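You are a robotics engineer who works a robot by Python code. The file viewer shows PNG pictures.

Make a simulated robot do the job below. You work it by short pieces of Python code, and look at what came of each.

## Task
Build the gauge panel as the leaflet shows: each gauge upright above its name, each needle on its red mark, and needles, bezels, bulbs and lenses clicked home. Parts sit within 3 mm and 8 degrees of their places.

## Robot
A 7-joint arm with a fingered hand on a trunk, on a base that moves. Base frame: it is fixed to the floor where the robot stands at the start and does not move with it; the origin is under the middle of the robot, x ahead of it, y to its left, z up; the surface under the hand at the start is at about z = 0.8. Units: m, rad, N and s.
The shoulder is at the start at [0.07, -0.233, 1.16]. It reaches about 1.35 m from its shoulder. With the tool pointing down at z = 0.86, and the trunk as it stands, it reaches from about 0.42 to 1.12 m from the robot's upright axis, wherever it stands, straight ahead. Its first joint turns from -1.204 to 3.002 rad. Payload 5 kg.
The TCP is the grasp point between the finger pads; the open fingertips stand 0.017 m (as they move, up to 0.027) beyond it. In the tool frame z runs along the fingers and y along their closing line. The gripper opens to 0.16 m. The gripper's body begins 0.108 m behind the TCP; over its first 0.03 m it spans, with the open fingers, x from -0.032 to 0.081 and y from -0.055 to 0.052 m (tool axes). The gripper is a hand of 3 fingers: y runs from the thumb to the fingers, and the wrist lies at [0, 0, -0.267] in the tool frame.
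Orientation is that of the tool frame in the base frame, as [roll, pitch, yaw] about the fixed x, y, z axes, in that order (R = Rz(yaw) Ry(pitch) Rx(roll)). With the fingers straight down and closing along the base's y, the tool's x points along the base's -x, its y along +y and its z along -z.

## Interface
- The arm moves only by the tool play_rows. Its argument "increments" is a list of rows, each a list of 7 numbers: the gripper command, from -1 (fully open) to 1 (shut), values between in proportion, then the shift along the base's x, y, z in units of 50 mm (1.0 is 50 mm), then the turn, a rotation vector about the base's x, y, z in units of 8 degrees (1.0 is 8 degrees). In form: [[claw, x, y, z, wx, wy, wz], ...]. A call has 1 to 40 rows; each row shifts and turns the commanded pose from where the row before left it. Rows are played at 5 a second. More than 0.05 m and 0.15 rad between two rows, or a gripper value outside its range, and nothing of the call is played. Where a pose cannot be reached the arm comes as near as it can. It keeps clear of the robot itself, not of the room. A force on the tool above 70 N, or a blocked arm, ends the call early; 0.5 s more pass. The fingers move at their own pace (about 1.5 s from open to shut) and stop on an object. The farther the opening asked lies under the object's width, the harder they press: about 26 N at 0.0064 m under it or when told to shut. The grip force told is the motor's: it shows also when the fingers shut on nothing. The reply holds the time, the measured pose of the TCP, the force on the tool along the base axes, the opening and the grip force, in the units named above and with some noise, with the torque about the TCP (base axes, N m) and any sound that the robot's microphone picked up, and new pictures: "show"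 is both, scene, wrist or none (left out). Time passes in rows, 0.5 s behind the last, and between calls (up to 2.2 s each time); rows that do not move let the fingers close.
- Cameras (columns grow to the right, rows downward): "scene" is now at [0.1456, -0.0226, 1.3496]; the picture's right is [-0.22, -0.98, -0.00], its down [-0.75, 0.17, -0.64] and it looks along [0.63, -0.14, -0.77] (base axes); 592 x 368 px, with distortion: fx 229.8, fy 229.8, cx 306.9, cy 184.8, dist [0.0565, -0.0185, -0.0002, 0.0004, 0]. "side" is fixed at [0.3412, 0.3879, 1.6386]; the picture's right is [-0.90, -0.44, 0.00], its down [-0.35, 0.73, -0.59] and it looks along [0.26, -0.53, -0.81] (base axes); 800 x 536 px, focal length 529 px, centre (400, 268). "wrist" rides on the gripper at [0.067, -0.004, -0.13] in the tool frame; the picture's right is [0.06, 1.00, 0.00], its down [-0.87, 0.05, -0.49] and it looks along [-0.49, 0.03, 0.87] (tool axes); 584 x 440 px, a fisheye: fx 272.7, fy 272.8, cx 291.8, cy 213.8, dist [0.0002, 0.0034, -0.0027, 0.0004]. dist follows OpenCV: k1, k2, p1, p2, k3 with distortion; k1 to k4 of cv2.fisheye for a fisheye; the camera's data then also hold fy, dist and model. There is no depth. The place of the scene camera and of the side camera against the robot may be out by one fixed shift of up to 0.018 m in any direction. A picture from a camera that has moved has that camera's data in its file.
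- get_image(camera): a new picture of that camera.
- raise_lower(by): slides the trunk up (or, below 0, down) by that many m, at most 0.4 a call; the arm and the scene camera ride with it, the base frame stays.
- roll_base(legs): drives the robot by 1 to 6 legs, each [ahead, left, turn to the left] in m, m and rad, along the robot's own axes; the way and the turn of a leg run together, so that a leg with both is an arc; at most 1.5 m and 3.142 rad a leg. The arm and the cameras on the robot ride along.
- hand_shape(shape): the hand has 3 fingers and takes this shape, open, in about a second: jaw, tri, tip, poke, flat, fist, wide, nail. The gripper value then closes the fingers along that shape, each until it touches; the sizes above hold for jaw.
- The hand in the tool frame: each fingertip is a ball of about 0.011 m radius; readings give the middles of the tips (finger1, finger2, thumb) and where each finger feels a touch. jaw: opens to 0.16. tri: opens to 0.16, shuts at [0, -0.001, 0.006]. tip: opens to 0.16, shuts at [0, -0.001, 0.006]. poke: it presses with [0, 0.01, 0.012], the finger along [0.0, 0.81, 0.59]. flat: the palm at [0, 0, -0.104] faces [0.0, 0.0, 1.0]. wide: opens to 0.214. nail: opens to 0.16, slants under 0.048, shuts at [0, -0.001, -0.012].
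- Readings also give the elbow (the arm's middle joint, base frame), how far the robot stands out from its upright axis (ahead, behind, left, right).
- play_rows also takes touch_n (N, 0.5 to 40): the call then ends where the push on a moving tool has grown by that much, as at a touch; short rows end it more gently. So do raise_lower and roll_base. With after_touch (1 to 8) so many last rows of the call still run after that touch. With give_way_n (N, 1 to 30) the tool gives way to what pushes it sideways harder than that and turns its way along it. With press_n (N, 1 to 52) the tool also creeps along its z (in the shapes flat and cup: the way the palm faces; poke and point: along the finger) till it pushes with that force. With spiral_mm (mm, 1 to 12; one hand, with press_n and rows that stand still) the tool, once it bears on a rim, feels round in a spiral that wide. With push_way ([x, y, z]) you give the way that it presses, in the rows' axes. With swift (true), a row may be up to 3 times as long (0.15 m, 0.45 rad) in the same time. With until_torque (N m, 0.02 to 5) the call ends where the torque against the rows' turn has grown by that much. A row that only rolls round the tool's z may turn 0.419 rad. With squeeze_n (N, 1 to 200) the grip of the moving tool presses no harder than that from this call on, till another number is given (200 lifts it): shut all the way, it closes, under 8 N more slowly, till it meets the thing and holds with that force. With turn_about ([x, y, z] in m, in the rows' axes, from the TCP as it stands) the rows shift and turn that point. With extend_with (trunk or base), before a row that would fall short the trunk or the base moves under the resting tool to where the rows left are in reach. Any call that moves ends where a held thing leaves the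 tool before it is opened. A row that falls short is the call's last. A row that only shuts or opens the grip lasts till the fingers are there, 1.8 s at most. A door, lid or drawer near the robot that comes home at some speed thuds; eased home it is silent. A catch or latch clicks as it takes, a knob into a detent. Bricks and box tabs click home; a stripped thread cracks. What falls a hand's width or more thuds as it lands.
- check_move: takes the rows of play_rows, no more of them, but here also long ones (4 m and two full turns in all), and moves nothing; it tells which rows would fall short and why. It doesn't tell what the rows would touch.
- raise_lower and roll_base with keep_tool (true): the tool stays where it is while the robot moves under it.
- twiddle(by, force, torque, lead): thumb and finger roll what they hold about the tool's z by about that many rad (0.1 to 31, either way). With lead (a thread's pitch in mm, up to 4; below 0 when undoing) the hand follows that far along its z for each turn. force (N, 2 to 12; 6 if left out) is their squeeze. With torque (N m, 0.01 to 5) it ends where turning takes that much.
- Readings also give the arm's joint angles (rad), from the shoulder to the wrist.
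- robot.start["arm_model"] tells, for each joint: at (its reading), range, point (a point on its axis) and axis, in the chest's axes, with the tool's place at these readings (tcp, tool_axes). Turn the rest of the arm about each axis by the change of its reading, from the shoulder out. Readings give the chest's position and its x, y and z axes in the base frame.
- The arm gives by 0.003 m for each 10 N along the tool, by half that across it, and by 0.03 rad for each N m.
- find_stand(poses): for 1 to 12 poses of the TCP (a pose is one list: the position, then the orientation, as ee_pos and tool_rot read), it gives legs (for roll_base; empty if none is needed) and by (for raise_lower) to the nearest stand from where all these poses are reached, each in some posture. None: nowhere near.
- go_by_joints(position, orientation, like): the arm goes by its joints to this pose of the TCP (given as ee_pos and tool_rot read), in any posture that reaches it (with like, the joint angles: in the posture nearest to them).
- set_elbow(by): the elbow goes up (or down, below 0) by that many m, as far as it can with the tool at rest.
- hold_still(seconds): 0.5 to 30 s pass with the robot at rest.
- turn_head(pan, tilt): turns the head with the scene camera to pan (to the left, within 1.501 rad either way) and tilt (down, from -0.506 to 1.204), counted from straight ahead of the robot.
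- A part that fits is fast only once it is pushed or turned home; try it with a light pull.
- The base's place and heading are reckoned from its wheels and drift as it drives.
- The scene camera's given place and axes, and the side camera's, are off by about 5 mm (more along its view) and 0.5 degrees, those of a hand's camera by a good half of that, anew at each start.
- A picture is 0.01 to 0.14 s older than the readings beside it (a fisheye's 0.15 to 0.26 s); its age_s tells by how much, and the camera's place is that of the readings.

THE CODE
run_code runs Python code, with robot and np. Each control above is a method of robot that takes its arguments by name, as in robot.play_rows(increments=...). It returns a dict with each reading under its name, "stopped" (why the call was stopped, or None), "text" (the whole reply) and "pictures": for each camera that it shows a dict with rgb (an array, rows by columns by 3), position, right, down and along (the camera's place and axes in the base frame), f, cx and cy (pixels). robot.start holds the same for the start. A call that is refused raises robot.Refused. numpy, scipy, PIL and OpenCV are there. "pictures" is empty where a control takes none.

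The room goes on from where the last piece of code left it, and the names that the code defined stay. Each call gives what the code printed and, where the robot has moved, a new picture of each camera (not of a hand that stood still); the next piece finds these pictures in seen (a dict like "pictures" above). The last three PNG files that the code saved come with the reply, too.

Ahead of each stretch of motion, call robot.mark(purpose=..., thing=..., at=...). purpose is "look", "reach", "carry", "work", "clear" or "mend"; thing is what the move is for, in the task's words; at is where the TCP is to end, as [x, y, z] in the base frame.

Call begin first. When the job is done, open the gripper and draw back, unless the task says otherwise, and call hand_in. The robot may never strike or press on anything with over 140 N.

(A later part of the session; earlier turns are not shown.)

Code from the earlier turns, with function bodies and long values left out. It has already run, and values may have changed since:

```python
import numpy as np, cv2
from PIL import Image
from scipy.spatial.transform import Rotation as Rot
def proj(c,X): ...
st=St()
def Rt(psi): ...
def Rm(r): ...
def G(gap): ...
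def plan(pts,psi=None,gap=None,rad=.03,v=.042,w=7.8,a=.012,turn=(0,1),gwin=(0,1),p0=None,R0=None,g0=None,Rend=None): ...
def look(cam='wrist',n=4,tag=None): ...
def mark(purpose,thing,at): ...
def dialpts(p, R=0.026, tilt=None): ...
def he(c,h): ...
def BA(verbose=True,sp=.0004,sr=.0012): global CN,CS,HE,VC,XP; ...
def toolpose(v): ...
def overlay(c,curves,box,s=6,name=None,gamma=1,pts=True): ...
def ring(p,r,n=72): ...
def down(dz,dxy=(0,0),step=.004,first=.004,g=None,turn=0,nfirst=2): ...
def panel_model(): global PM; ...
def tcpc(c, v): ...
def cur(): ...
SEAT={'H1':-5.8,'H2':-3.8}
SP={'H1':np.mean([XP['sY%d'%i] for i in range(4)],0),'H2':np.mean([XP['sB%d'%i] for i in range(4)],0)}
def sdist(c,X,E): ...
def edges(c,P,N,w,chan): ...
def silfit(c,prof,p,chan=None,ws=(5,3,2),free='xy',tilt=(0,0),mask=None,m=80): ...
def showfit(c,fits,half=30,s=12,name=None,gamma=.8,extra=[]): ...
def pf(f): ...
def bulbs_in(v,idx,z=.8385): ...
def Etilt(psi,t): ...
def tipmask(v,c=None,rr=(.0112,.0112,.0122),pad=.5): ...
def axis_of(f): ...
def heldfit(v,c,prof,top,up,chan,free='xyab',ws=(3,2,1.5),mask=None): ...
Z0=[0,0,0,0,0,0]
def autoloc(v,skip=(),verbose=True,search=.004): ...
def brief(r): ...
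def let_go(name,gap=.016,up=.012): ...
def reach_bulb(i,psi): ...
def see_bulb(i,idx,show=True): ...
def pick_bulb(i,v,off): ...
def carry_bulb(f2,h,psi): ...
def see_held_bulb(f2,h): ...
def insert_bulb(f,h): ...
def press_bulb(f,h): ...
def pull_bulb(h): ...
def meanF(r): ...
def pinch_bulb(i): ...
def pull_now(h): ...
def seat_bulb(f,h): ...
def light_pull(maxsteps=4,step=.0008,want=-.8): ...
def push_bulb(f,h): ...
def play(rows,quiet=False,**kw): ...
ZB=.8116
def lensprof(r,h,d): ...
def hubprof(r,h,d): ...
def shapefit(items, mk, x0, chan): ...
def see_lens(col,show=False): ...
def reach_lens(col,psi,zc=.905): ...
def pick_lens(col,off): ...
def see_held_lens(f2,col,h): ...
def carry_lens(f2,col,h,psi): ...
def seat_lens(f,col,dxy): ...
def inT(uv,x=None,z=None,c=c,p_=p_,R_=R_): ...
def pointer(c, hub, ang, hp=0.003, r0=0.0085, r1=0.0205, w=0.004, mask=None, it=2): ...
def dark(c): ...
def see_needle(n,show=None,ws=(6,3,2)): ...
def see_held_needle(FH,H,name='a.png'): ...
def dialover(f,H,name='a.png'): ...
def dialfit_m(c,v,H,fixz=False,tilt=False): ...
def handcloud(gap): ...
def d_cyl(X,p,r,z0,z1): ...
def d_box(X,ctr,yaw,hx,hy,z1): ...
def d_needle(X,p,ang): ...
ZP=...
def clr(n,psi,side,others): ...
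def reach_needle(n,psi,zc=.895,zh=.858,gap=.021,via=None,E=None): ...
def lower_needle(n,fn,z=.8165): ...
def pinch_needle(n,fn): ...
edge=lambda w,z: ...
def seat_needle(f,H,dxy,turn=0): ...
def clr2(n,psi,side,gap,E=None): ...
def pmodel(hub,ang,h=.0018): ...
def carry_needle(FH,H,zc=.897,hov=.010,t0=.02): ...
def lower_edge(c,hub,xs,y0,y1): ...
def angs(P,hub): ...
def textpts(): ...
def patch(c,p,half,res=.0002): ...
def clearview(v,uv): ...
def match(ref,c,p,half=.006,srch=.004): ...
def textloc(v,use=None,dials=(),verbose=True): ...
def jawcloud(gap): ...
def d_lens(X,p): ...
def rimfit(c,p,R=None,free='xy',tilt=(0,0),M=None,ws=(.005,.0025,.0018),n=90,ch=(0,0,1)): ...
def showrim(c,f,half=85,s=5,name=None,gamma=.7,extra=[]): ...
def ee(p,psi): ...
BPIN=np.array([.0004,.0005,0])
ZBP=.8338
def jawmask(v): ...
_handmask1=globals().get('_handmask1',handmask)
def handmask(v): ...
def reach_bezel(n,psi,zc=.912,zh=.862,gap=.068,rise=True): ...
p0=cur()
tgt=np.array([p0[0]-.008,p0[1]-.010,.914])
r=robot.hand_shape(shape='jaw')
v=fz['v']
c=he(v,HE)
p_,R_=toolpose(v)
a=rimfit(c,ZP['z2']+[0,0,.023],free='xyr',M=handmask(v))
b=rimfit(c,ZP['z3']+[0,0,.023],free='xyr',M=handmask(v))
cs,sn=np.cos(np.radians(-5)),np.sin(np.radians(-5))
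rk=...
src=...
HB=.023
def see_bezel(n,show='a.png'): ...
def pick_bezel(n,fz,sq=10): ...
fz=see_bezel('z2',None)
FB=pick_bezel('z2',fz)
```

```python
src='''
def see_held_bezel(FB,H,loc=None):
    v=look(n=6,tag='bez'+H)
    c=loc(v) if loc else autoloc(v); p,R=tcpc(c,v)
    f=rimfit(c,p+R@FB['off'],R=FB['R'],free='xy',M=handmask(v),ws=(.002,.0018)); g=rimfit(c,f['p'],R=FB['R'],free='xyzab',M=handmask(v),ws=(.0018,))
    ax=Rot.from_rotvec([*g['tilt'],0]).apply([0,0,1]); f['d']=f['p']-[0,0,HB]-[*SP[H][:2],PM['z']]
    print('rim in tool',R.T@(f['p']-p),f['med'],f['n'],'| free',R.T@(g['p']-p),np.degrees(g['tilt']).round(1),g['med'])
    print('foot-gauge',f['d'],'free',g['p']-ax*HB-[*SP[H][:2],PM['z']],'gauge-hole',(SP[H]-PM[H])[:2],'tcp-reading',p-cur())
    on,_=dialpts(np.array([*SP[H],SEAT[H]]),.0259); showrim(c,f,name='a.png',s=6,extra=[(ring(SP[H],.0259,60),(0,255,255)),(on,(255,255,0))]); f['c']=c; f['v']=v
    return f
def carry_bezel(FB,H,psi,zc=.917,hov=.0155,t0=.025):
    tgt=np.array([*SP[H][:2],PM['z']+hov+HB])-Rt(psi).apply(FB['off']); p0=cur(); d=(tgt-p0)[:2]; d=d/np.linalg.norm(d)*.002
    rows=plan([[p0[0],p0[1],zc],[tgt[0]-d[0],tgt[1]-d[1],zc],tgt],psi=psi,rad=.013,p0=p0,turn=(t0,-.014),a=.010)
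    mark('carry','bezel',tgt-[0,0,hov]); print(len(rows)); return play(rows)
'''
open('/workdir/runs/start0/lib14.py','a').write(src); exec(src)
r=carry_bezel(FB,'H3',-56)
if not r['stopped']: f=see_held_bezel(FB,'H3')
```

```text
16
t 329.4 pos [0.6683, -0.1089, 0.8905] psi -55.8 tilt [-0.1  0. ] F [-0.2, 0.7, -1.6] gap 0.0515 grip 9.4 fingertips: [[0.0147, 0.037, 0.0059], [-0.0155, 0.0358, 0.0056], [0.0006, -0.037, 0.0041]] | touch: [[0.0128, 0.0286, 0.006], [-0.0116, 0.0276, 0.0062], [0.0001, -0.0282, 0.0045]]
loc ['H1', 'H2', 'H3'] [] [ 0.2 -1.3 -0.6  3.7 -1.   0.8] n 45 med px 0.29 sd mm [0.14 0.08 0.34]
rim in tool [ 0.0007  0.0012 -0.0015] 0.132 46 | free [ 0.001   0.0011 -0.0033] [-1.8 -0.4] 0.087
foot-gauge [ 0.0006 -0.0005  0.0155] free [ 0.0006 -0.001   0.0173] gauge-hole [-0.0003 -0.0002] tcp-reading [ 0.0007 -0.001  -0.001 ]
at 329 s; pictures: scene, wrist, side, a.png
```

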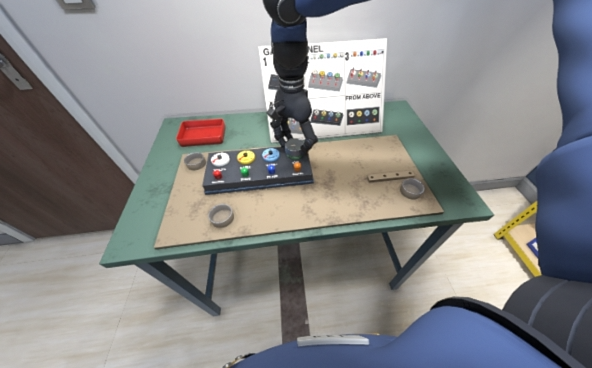

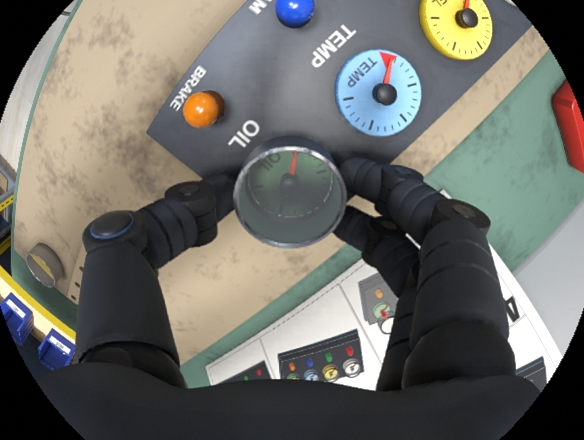

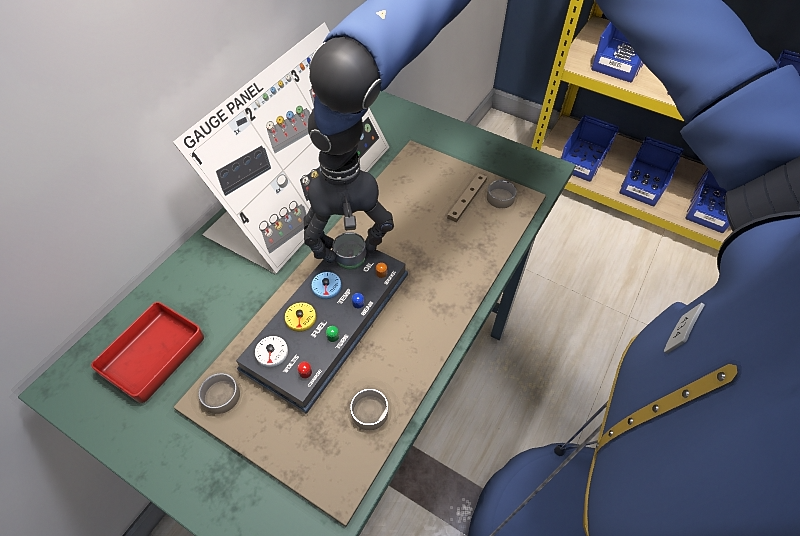

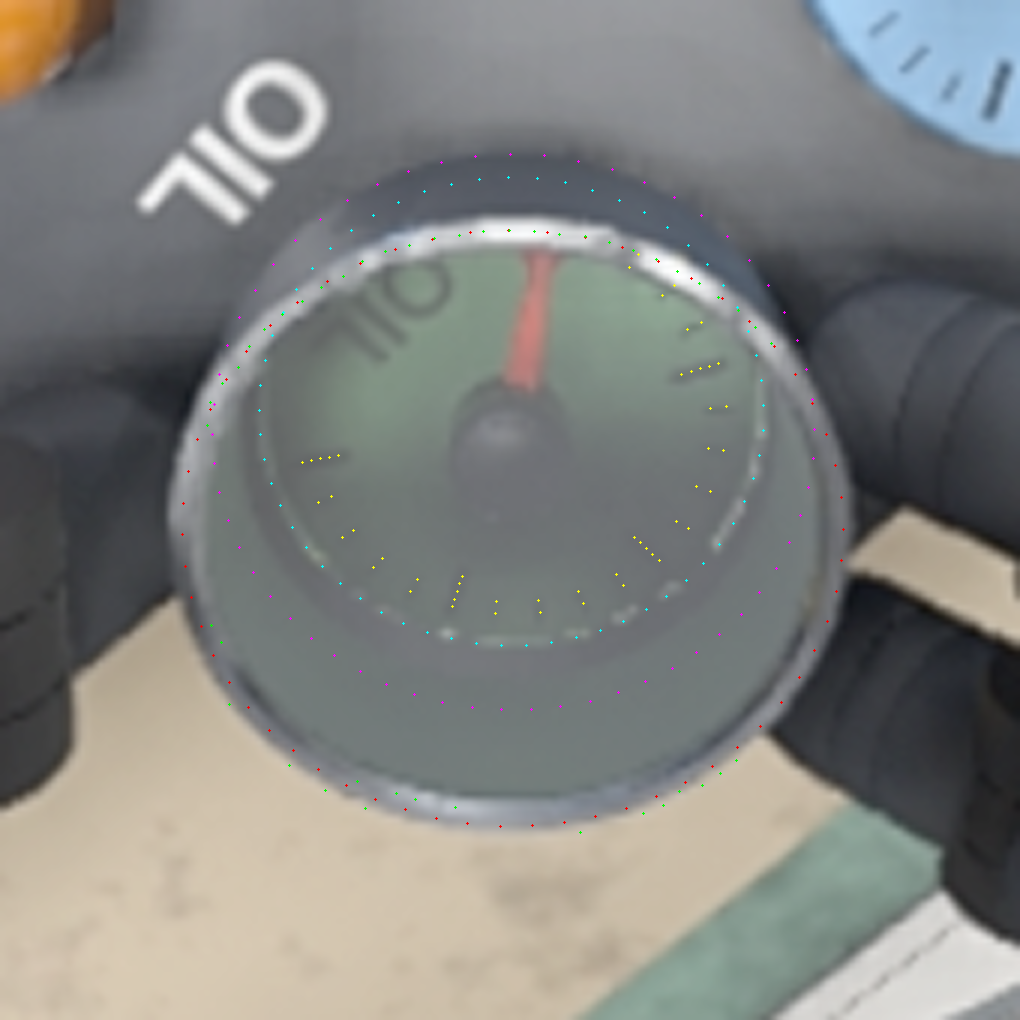

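```python
def press_bezel(f,dxy,tn=7):
    dz=f['d'][2]+.0006
    mark('work','bezel',cur()+[dxy[0],dxy[1],-dz])
    rows=down(dz-.0036,dxy,step=.0025,first=.003)+down(.0036,step=.0012)+[[1,*Z0]]*2
    return play(rows,touch_n=tn)
r=press_bezel(f,(-.0002,.0005))
f2_=see_held_bezel(FB,'H3',loc=lambda v:autoloc(v,skip=('H3',)))
```

```text
t 331.7 pos [0.6666, -0.1094, 0.8743] psi -55.8 tilt [0.1 0.1] F [0.4, -0.9, 3.5] gap 0.0515 grip 9.5 mean force: [0.08, -0.62, 3.1] | fingertips: [[0.0147, 0.037, 0.0059], [-0.0155, 0.0358, 0.0056], [0.0006, -0.037, 0.0041]] | touch: [[0.0124, 0.029, 0.0062], [-0.0119, 0.0279, 0.0056], [0.0, -0.0286, 0.0052]] | heard: snap
loc ['H1', 'H2'] [] [ 0.7 -0.1 -0.1 -0.6 -0.4  0.1] n 33 med px 0.18 sd mm [0.18 0.08 0.43]
rim in tool [ 0.0007  0.001  -0.0015] 0.153 50 | free [ 0.0008  0.0012 -0.0012] [ 3.  -1.5] 0.077
foot-gauge [ 0.0007 -0.0002  0.0015] free [0.0014 0.0012 0.0013] gauge-hole [-0.0003 -0.0002] tcp-reading [ 0.0017 -0.0003  0.0003]
at 332 s; pictures: scene, wrist, side, a.png
```

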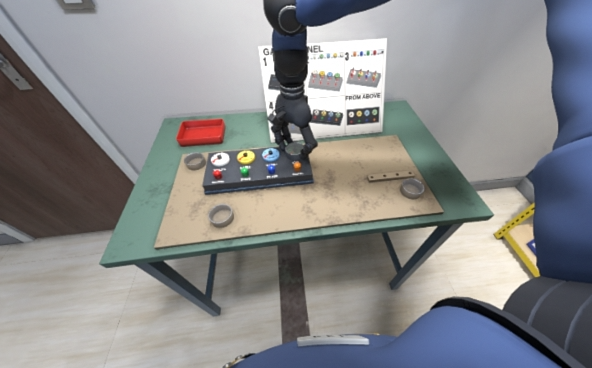

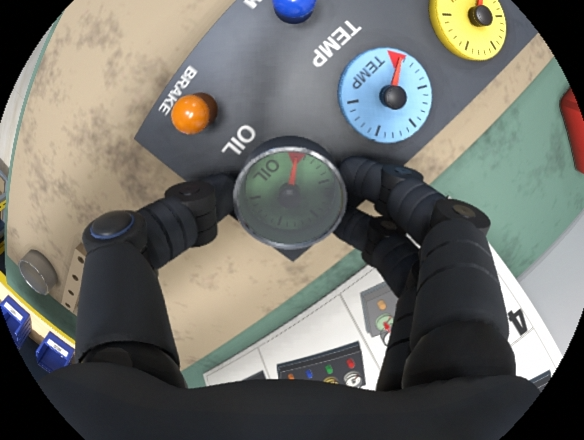

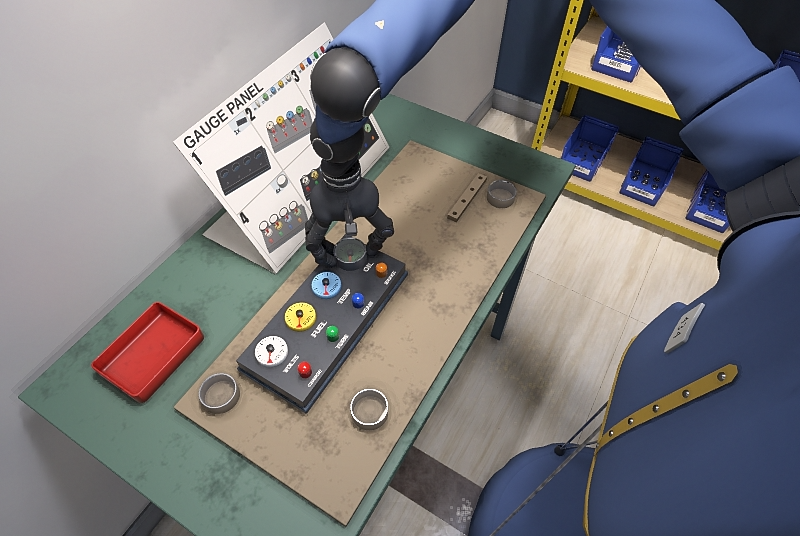

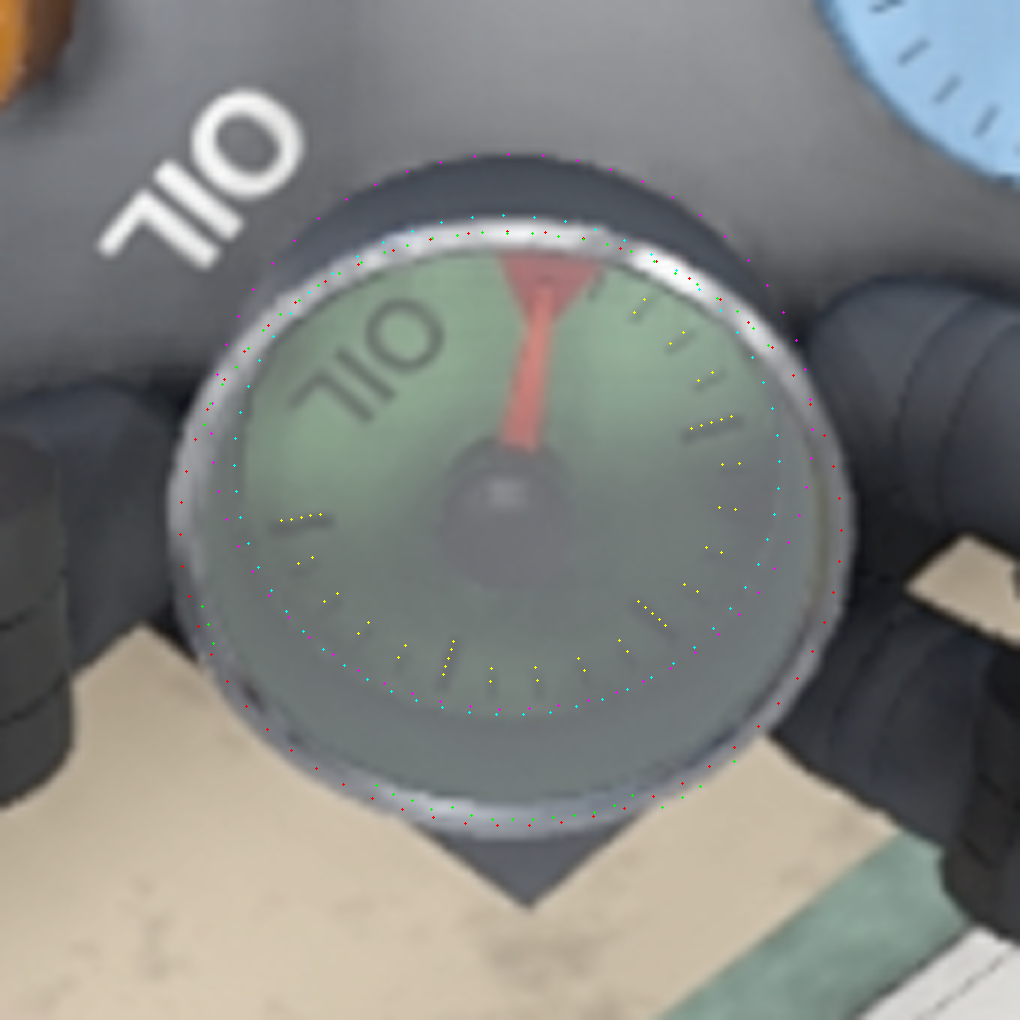

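```python
ok=light_pull(maxsteps=3,want=-.7); print('holds',ok)
if ok:
    let_go('bezel',gap=.067,up=.014)
    v=look(n=6,tag='bezsetH3'); c=autoloc(v,skip=('H3',))
    fs=rimfit(c,PM['H3']+[0,0,HB],R=.0285,free='xyz',M=handmask(v)); print(fs['p']-PM['H3'],fs['med'],fs['n']); dialfit_m(c,v,'H3')
    on,_=dialpts(np.array([*SP['H3'],SEAT['H3']]),.0259); showrim(c,fs,name='a.png',s=6,extra=[(on,(255,255,0))])
```

```text
pull 0 [-0.55 -0.9   1.62] 0.8744 10.6 []
pull 1 [-0.2  -0.97 -0.74] 0.8747 10.3 []
holds True
loc ['H1', 'H2'] [] [ 1.5  0.6 -0.1 -0.  -1.2  1.4] n 37 med px 0.17 sd mm [0.19 0.08 0.45]
[-0.      0.0002  0.0249] 0.227 81
H3 d [ 0.0004 -0.0005  0.0003] up -6.8 (-6.9) tilt [-0. -0.] n 16 rms 0.35
at 335 s; pictures: scene, wrist, side, a.png
```

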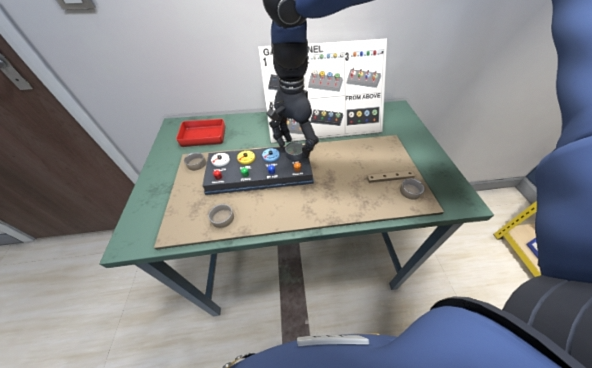

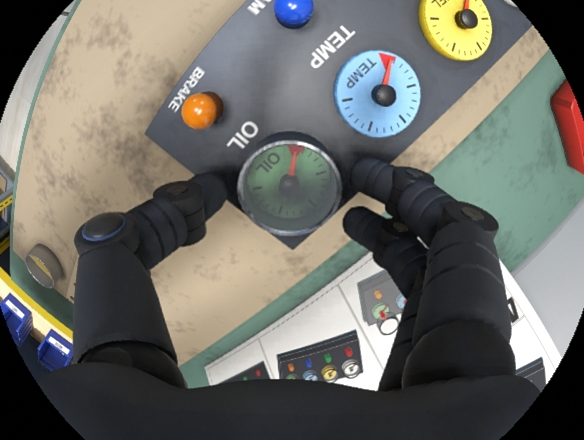

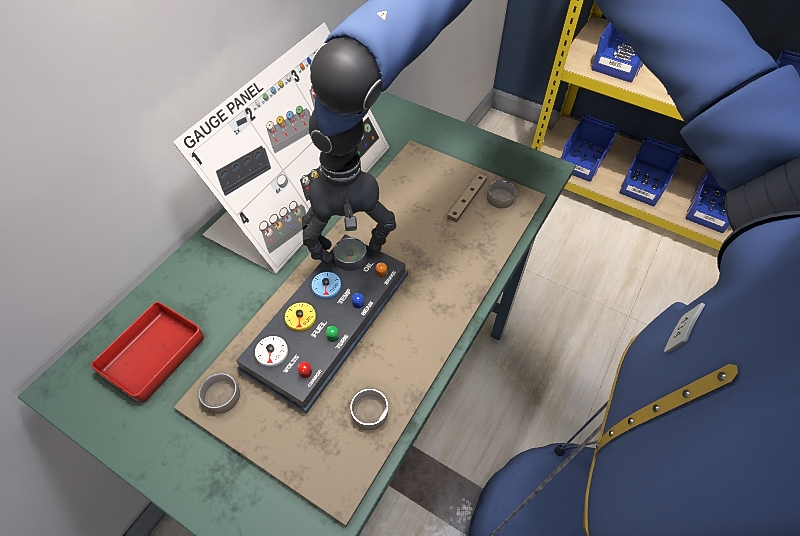

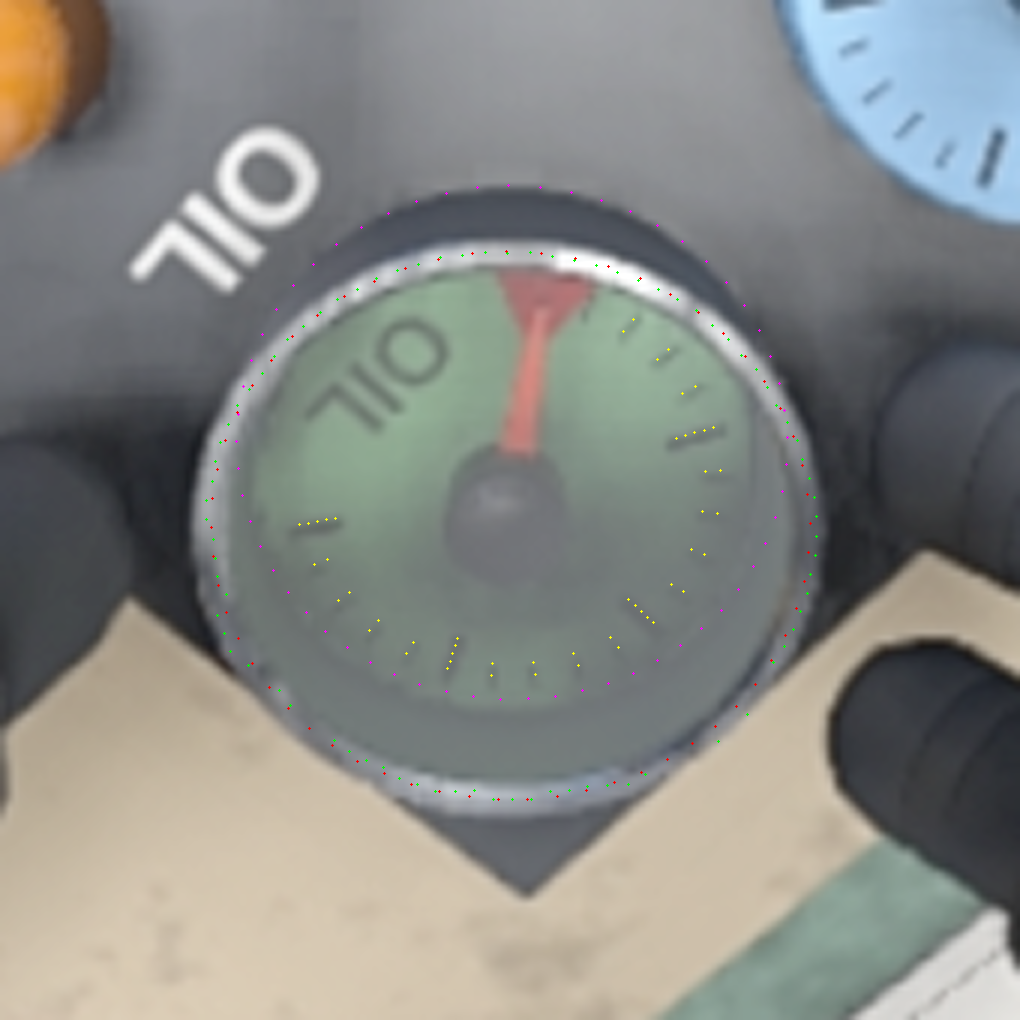

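```python
SP['H3']=SP['H3']+[.0003,-.0003,0]
fz=reach_bezel('z3',-16,gap=.068)
if fz['med']<.2 and np.abs((fz['off']-BPIN)[:2]).max()<.004:
    FB=pick_bezel('z3',fz); print(FB and FB['ok'])
```

```text
14
t 338.9 pos [0.4792, -0.4162, 0.8636] psi -15.8 tilt [-0.2 -0.2] F [0.1, -0.1, 0.4] gap 0.0674 grip 0.1 
z3 [0.0004 0.0003 0.0227] R 0.02870 0.182 87 in tool [0.0018 0.     0.0285]
t 340.7 pos [0.478, -0.4158, 0.8326] psi -15.8 tilt [-0.3 -0.3] F [-0.7, -0.3, 0.2] gap 0.0674 grip 0.0 
z3 [-0.0016  0.0005  0.0231] R 0.02839 0.117 89 in tool [ 0.0021 -0.0003 -0.0019]
t 342.1 pos [0.4758, -0.4174, 0.8331] psi -15.8 tilt [-0.2 -0.2] F [0.4, 0.5, -0.4] gap 0.0523 grip 10.0 mean force: [0.26, 0.03, 0.12] | fingertips: [[0.0147, 0.0349, 0.0057], [-0.0149, 0.0363, 0.007], [-0.0003, -0.0376, 0.0041]] | touch: [[0.0112, 0.0291, 0.0059], [-0.011, 0.0289, 0.0064], [0.001, -0.0278, 0.0047]]
held [-0.0002  0.0009 -0.0019] R 0.02896 0.098 59 tilted [-0.0007  0.0012 -0.0006] [-1.2798 -1.0013] 0.091
True
at 342 s; pictures: scene, wrist, side, a.png
```

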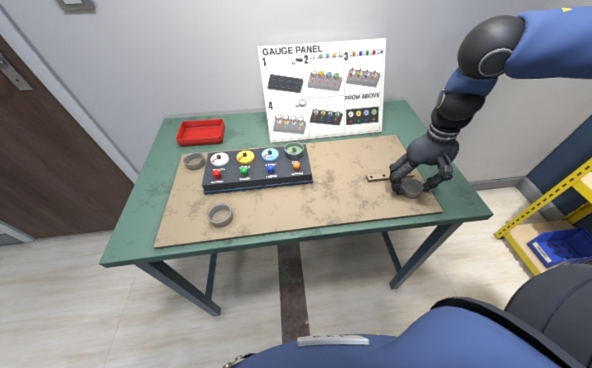

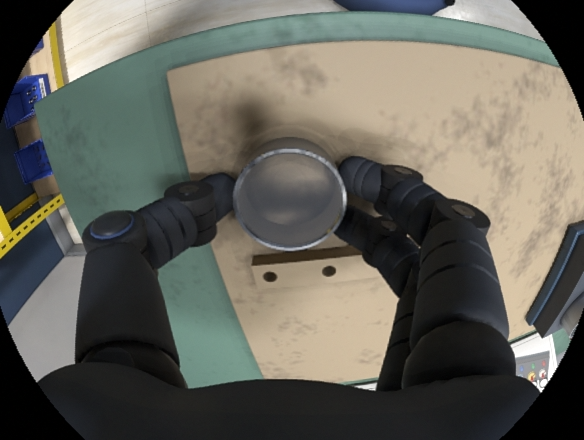

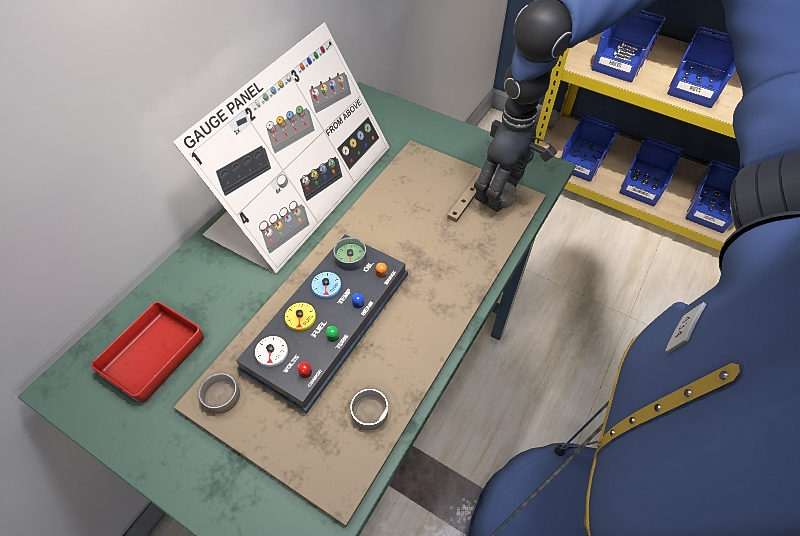

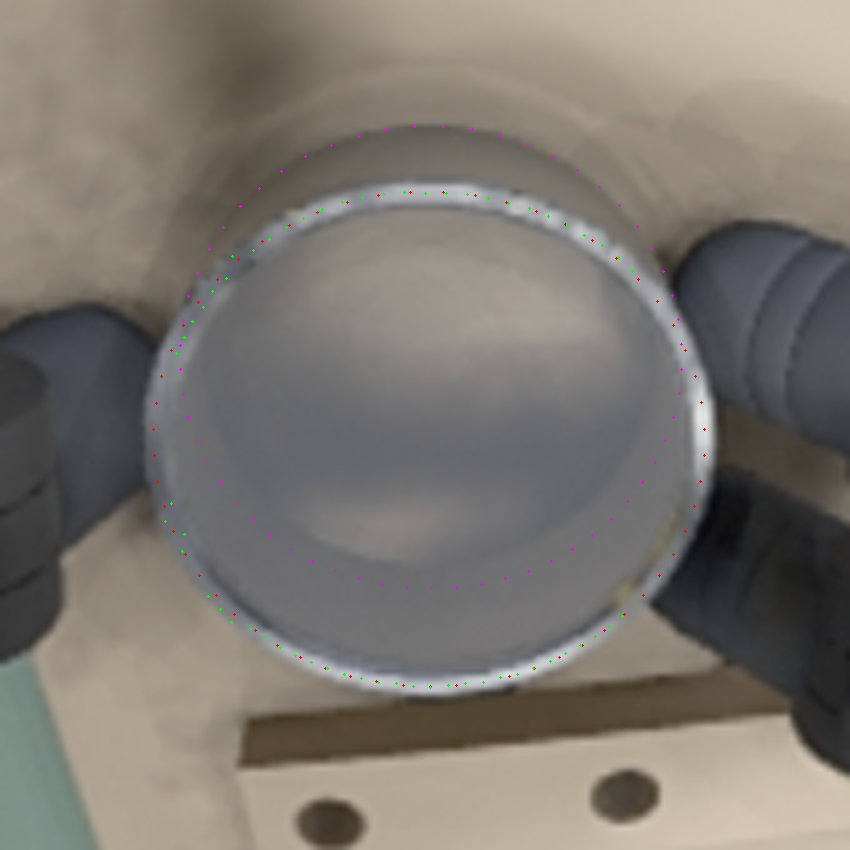

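```python
r=carry_bezel(FB,'H2',-62)
if not r['stopped']: f=see_held_bezel(FB,'H2',loc=lambda v:autoloc(v,skip=('H2','H3')))
```

```text
17
t 346.5 pos [0.6741, -0.0341, 0.889] psi -61.7 tilt [ 0.2 -0.1] F [0.3, -0.4, 0.7] gap 0.0521 grip 10.1 fingertips: [[0.0147, 0.0349, 0.0057], [-0.0149, 0.0363, 0.007], [-0.0003, -0.0376, 0.0041]] | touch: [[0.0116, 0.0281, 0.0059], [-0.0115, 0.0288, 0.0057], [0.0008, -0.0285, 0.0038]]
loc ['H1', 'H0'] [] [ 2.   1.5  1.3  0.5 -1.6 -0.9] n 32 med px 0.16 sd mm [0.18 0.08 0.47]
rim in tool [-0.      0.0009 -0.0019] 0.278 53 | free [-0.0005  0.0006 -0.0004] [-2.2  3.1] 0.106
foot-gauge [0.001  0.0002 0.0156] free [-0.0002 -0.0012  0.0141] gauge-hole [ 0.0001 -0.0002] tcp-reading [0.0025 0.0013 0.0007]
at 347 s; pictures: scene, wrist, side, a.png
```

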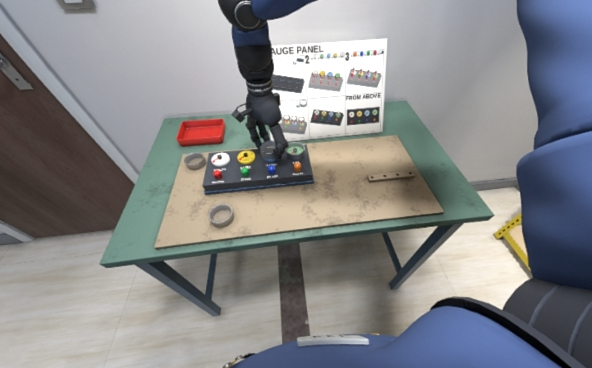

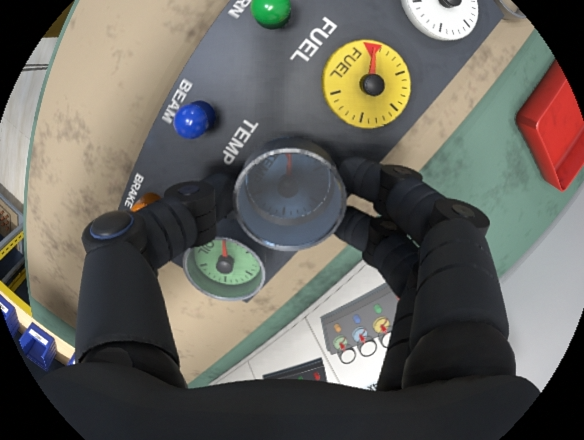

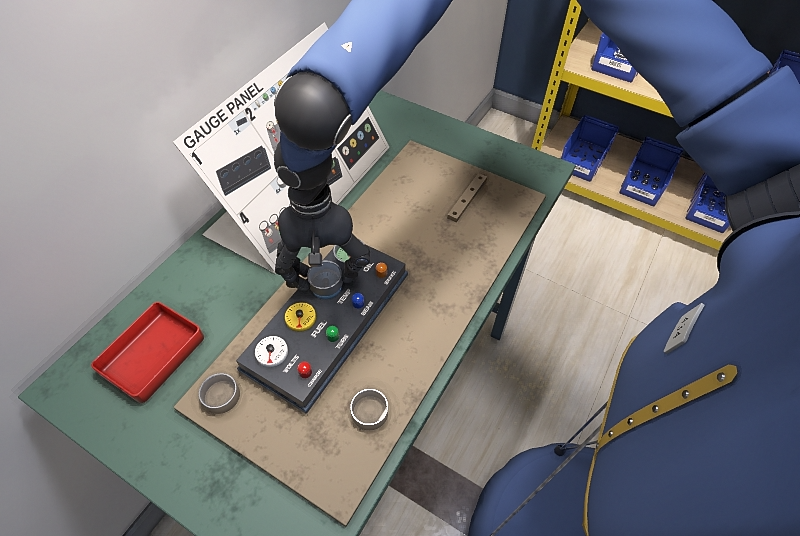

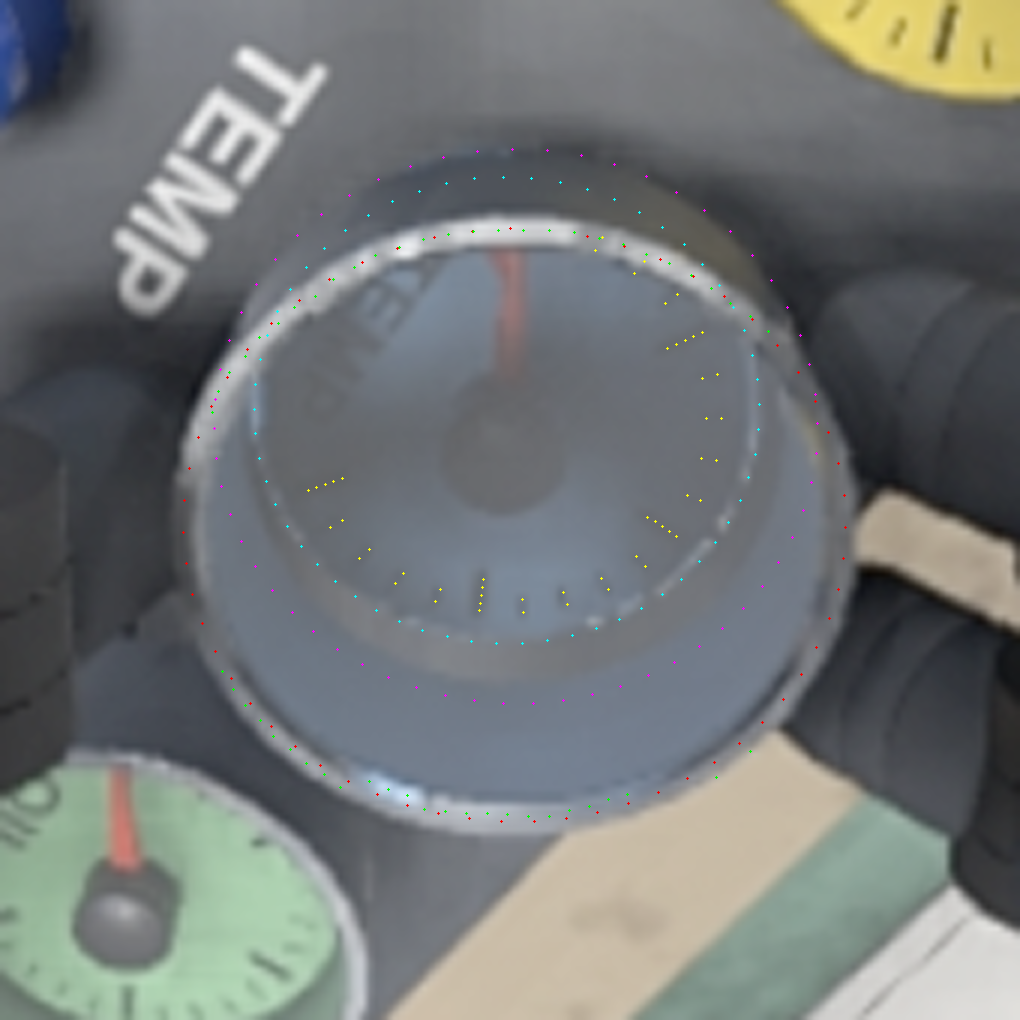

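```python
def seat_bezel(f,H,dxy,skip):
    r=press_bezel(f,dxy)
    if 'snap' in r['text'] and 'pop' not in r['text']:
        ok=light_pull(maxsteps=3,want=-.7); print('holds',ok)
        if ok:
            let_go('bezel',gap=.067,up=.014)
            v=look(n=6,tag='bezset'+H); c=autoloc(v,skip=skip)
            fs=rimfit(c,PM[H]+[0,0,HB+.001],R=.0285,free='xyz',M=handmask(v)); print(fs['p']-PM[H],fs['med'],fs['n']); dialfit_m(c,v,H)
            on,_=dialpts(np.array([*SP[H],SEAT[H]]),.0259); showrim(c,fs,name='a.png',s=6,extra=[(on,(255,255,0))])
        return ok
    see_held_bezel(FB,H,loc=lambda v:autoloc(v,skip=skip)); return False
ok=seat_bezel(f,'H2',(-.0008,-.0001),('H2','H3'))
```

```text
t 348.9 pos [0.6751, -0.0326, 0.8728] psi -61.7 tilt [ 0.2 -0.1] F [-0.9, 0.3, 2.8] gap 0.0521 grip 9.8 mean force: [-0.97, -0.03, 3.62] | fingertips: [[0.0147, 0.0349, 0.0057], [-0.0149, 0.0363, 0.007], [-0.0003, -0.0376, 0.0041]] | touch: [[0.0117, 0.0277, 0.006], [-0.0112, 0.0289, 0.0065], [0.0011, -0.0285, 0.0043]] | heard: snap
pull 0 [-0.26  1.71  1.44] 0.873 10.2 []
pull 1 [-0.47  0.44 -1.2 ] 0.8733 9.4 []
holds True
loc ['H1', 'H0'] [] [-0.4 -0.6  1.5 -0.4 -0.7 -1.2] n 32 med px 0.21 sd mm [0.18 0.08 0.46]
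[0.0001 0.0006 0.0248] 0.218 82
H2 d [0.0002 0.0003 0.0002] up -5.0 (-3.9) tilt [-0.  0.] n 16 rms 0.82
at 353 s; pictures: scene, wrist, side, a.png
```

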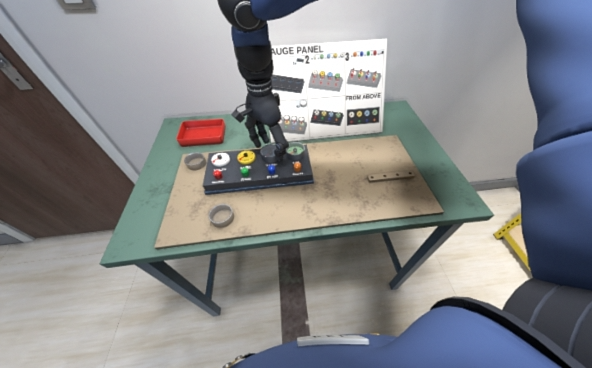

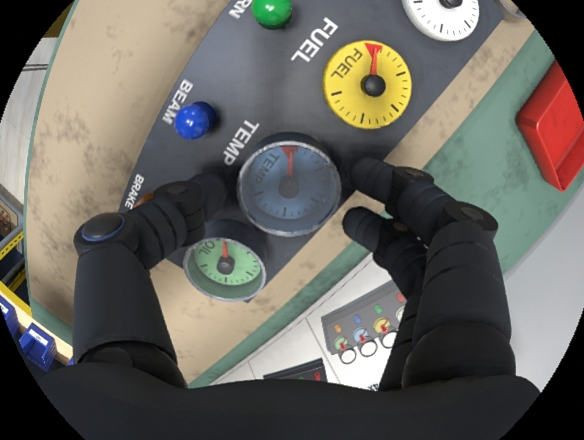

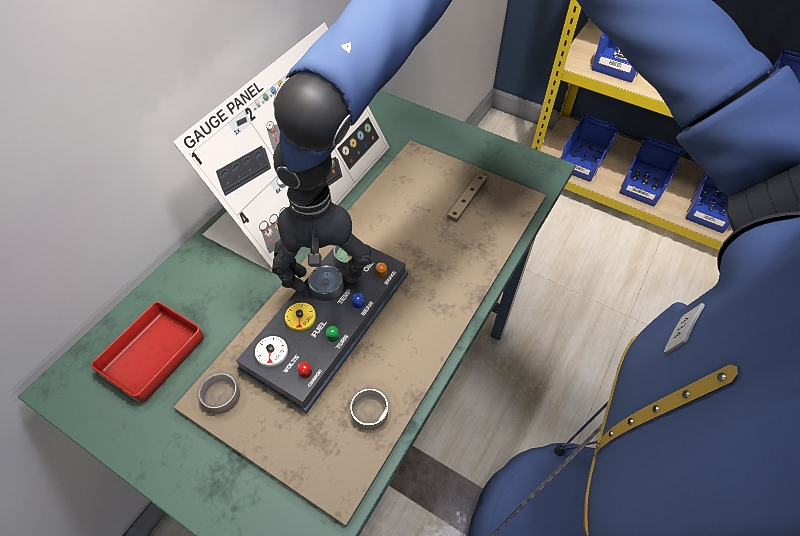

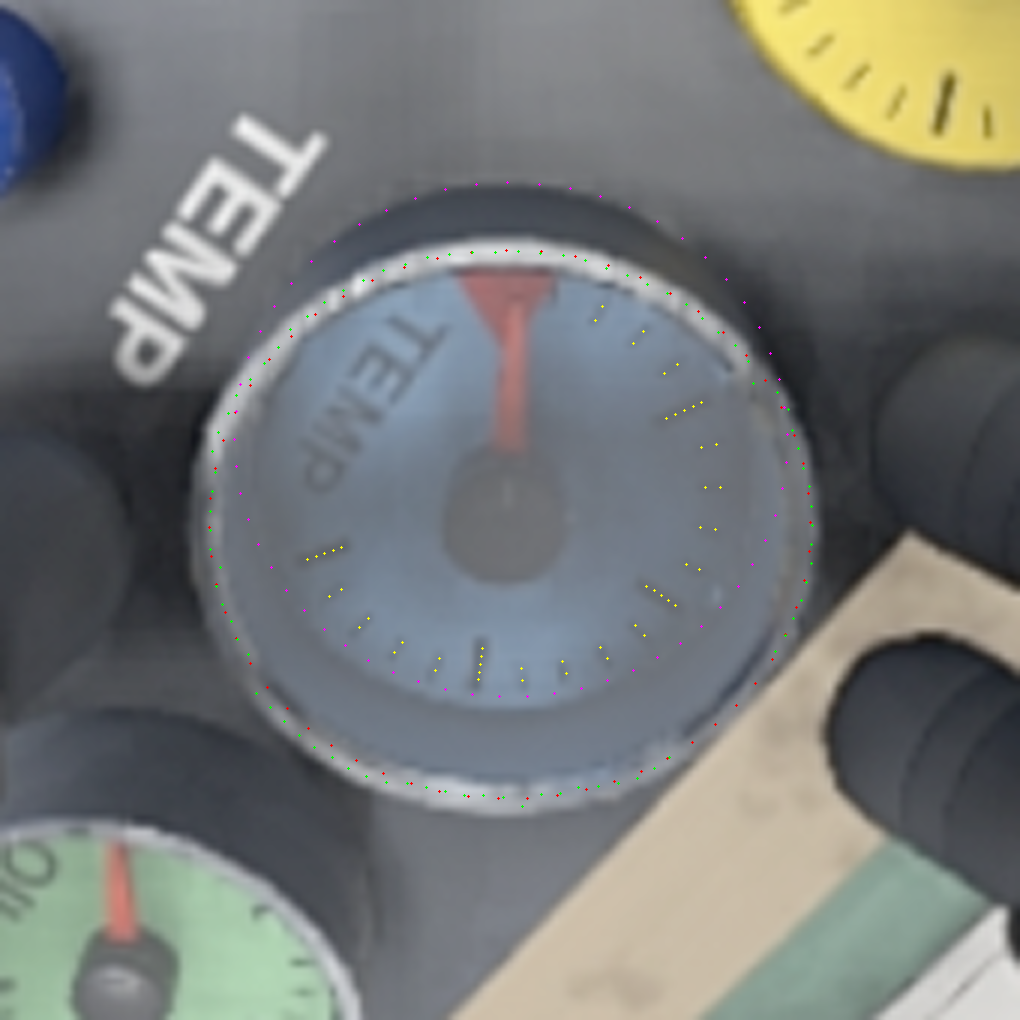

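```python
p0=cur(); psi=-52; tgt=ZP['z1']+[0,0,.022]
rows=plan([[p0[0],p0[1],.912],[tgt[0],tgt[1],.912],tgt],psi=psi,gap=.068,rad=.018,p0=p0)
txt=robot.check_move(increments=[[float(x) for x in r] for r in rows])['text']; print(txt)
X=Rt(psi).apply(jawcloud(.07))+tgt; print(d_box(X,(.654,.008),-5.2,.0675,.1565,.8521).min(),d_box(X,(.654,.008),-5.2,.0715,.1605,.826).min())
```

```text
every row is in reach
fingertips at the last pose, as now bent (base frame): [[0.534, 0.163, 0.828], [0.552, 0.139, 0.828], [0.472, 0.097, 0.829]]
0.016053465974230824 0.02045467809577732
at 353 s; pictures: scene, wrist, side
```

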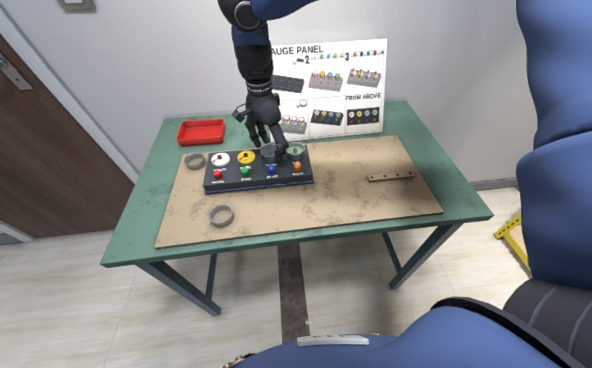

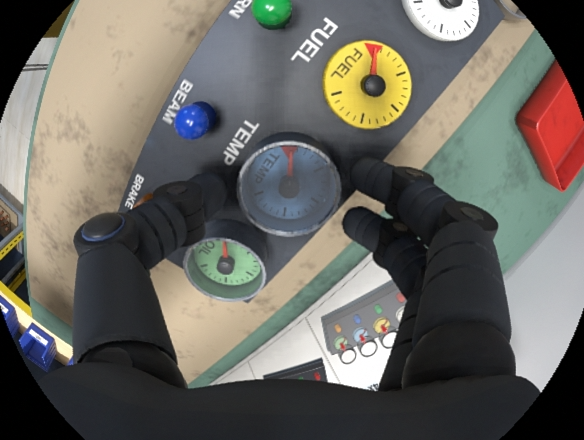

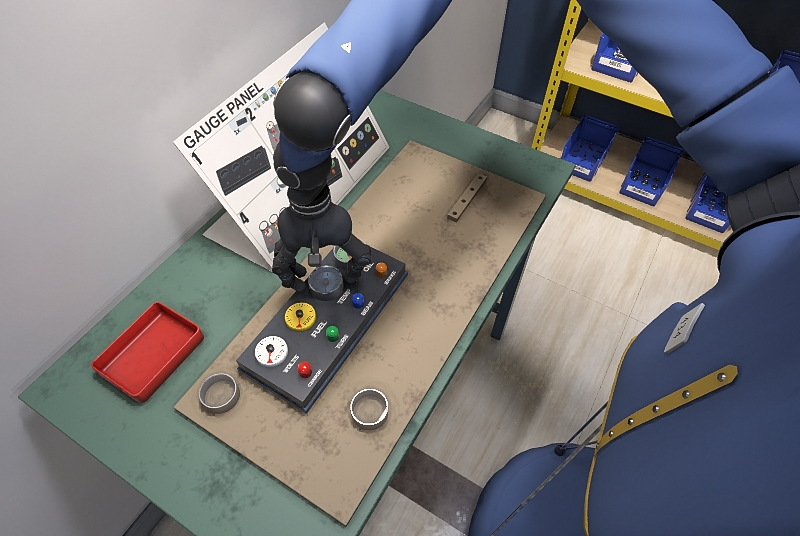

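```python
fz=reach_bezel('z1',-52,gap=.068); FB=None
if fz['med']<.25 and np.abs((fz['off']-BPIN)[:2]).max()<.004:
    FB=pick_bezel('z1',fz); print(FB and FB['ok'])
if FB and FB['ok']:
    r=carry_bezel(FB,'H1',-62,t0=.04)
    if not r['stopped']: f=see_held_bezel(FB,'H1',loc=lambda v:autoloc(v,skip=('H1','H3')))
```

```text
10
t 355.0 pos [0.5063, 0.125, 0.8626] psi -52.1 tilt [-0.  -0.1] F [0.4, 0.0, 0.1] gap 0.0676 grip 0.0 
z1 [-0.0039 -0.0011  0.0229] R 0.02833 0.083 87 in tool [ 0.0018 -0.001   0.0278]
t 356.8 pos [0.5057, 0.1243, 0.835] psi -52.2 tilt [-0. -0.] F [-0.6, 0.6, 0.6] gap 0.0676 grip 0.2 
z1 [-0.0022 -0.0007  0.0228] R 0.02825 0.185 79 in tool [0.     0.0015 0.0001]
t 358.4 pos [0.5058, 0.1242, 0.8352] psi -52.2 tilt [0. 0.] F [0.5, 0.4, 0.1] gap 0.0519 grip 10.3 mean force: [0.19, 0.05, 0.04] | fingertips: [[0.0154, 0.0362, 0.0056], [-0.0156, 0.0371, 0.0063], [0.0004, -0.0372, 0.0036]] | touch: [[0.0124, 0.029, 0.0063], [-0.0101, 0.0287, 0.0058], [0.0011, -0.0282, 0.0048]]
held [0.0007 0.0013 0.0001] R 0.02946 0.331 54 tilted [0.0001 0.0019 0.0015] [-3.5095  0.6989] 0.232
True
11
t 360.9 pos [0.683, 0.0402, 0.89] psi -62.1 tilt [-0.3  0.2] F [-0.1, -0.5, 0.1] gap 0.0515 grip 10.0 fingertips: [[0.0152, 0.0369, 0.0069], [-0.0156, 0.0371, 0.0063], [0.0004, -0.0372, 0.0036]] | touch: [[0.0119, 0.0288, 0.0062], [-0.0111, 0.0297, 0.0061], [0.0009, -0.0283, 0.0048]]
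loc ['H2', 'H0'] [] [ 0.5 -0.1  2.2  1.2 -0.5  0.4] n 38 med px 0.22 sd mm [0.08 0.09 0.18]
rim in tool [-0.0006  0.0016  0.0001] 0.16 54 | free [-0.0005  0.0015  0.0002] [1.5 0.8] 0.085
foot-gauge [ 0.0035 -0.002   0.0158] free [ 0.003  -0.0014  0.0158] gauge-hole [-0.0003 -0.0002] tcp-reading [0.0013 0.0002 0.0017]
at 361 s; pictures: scene, wrist, side, a.png
```

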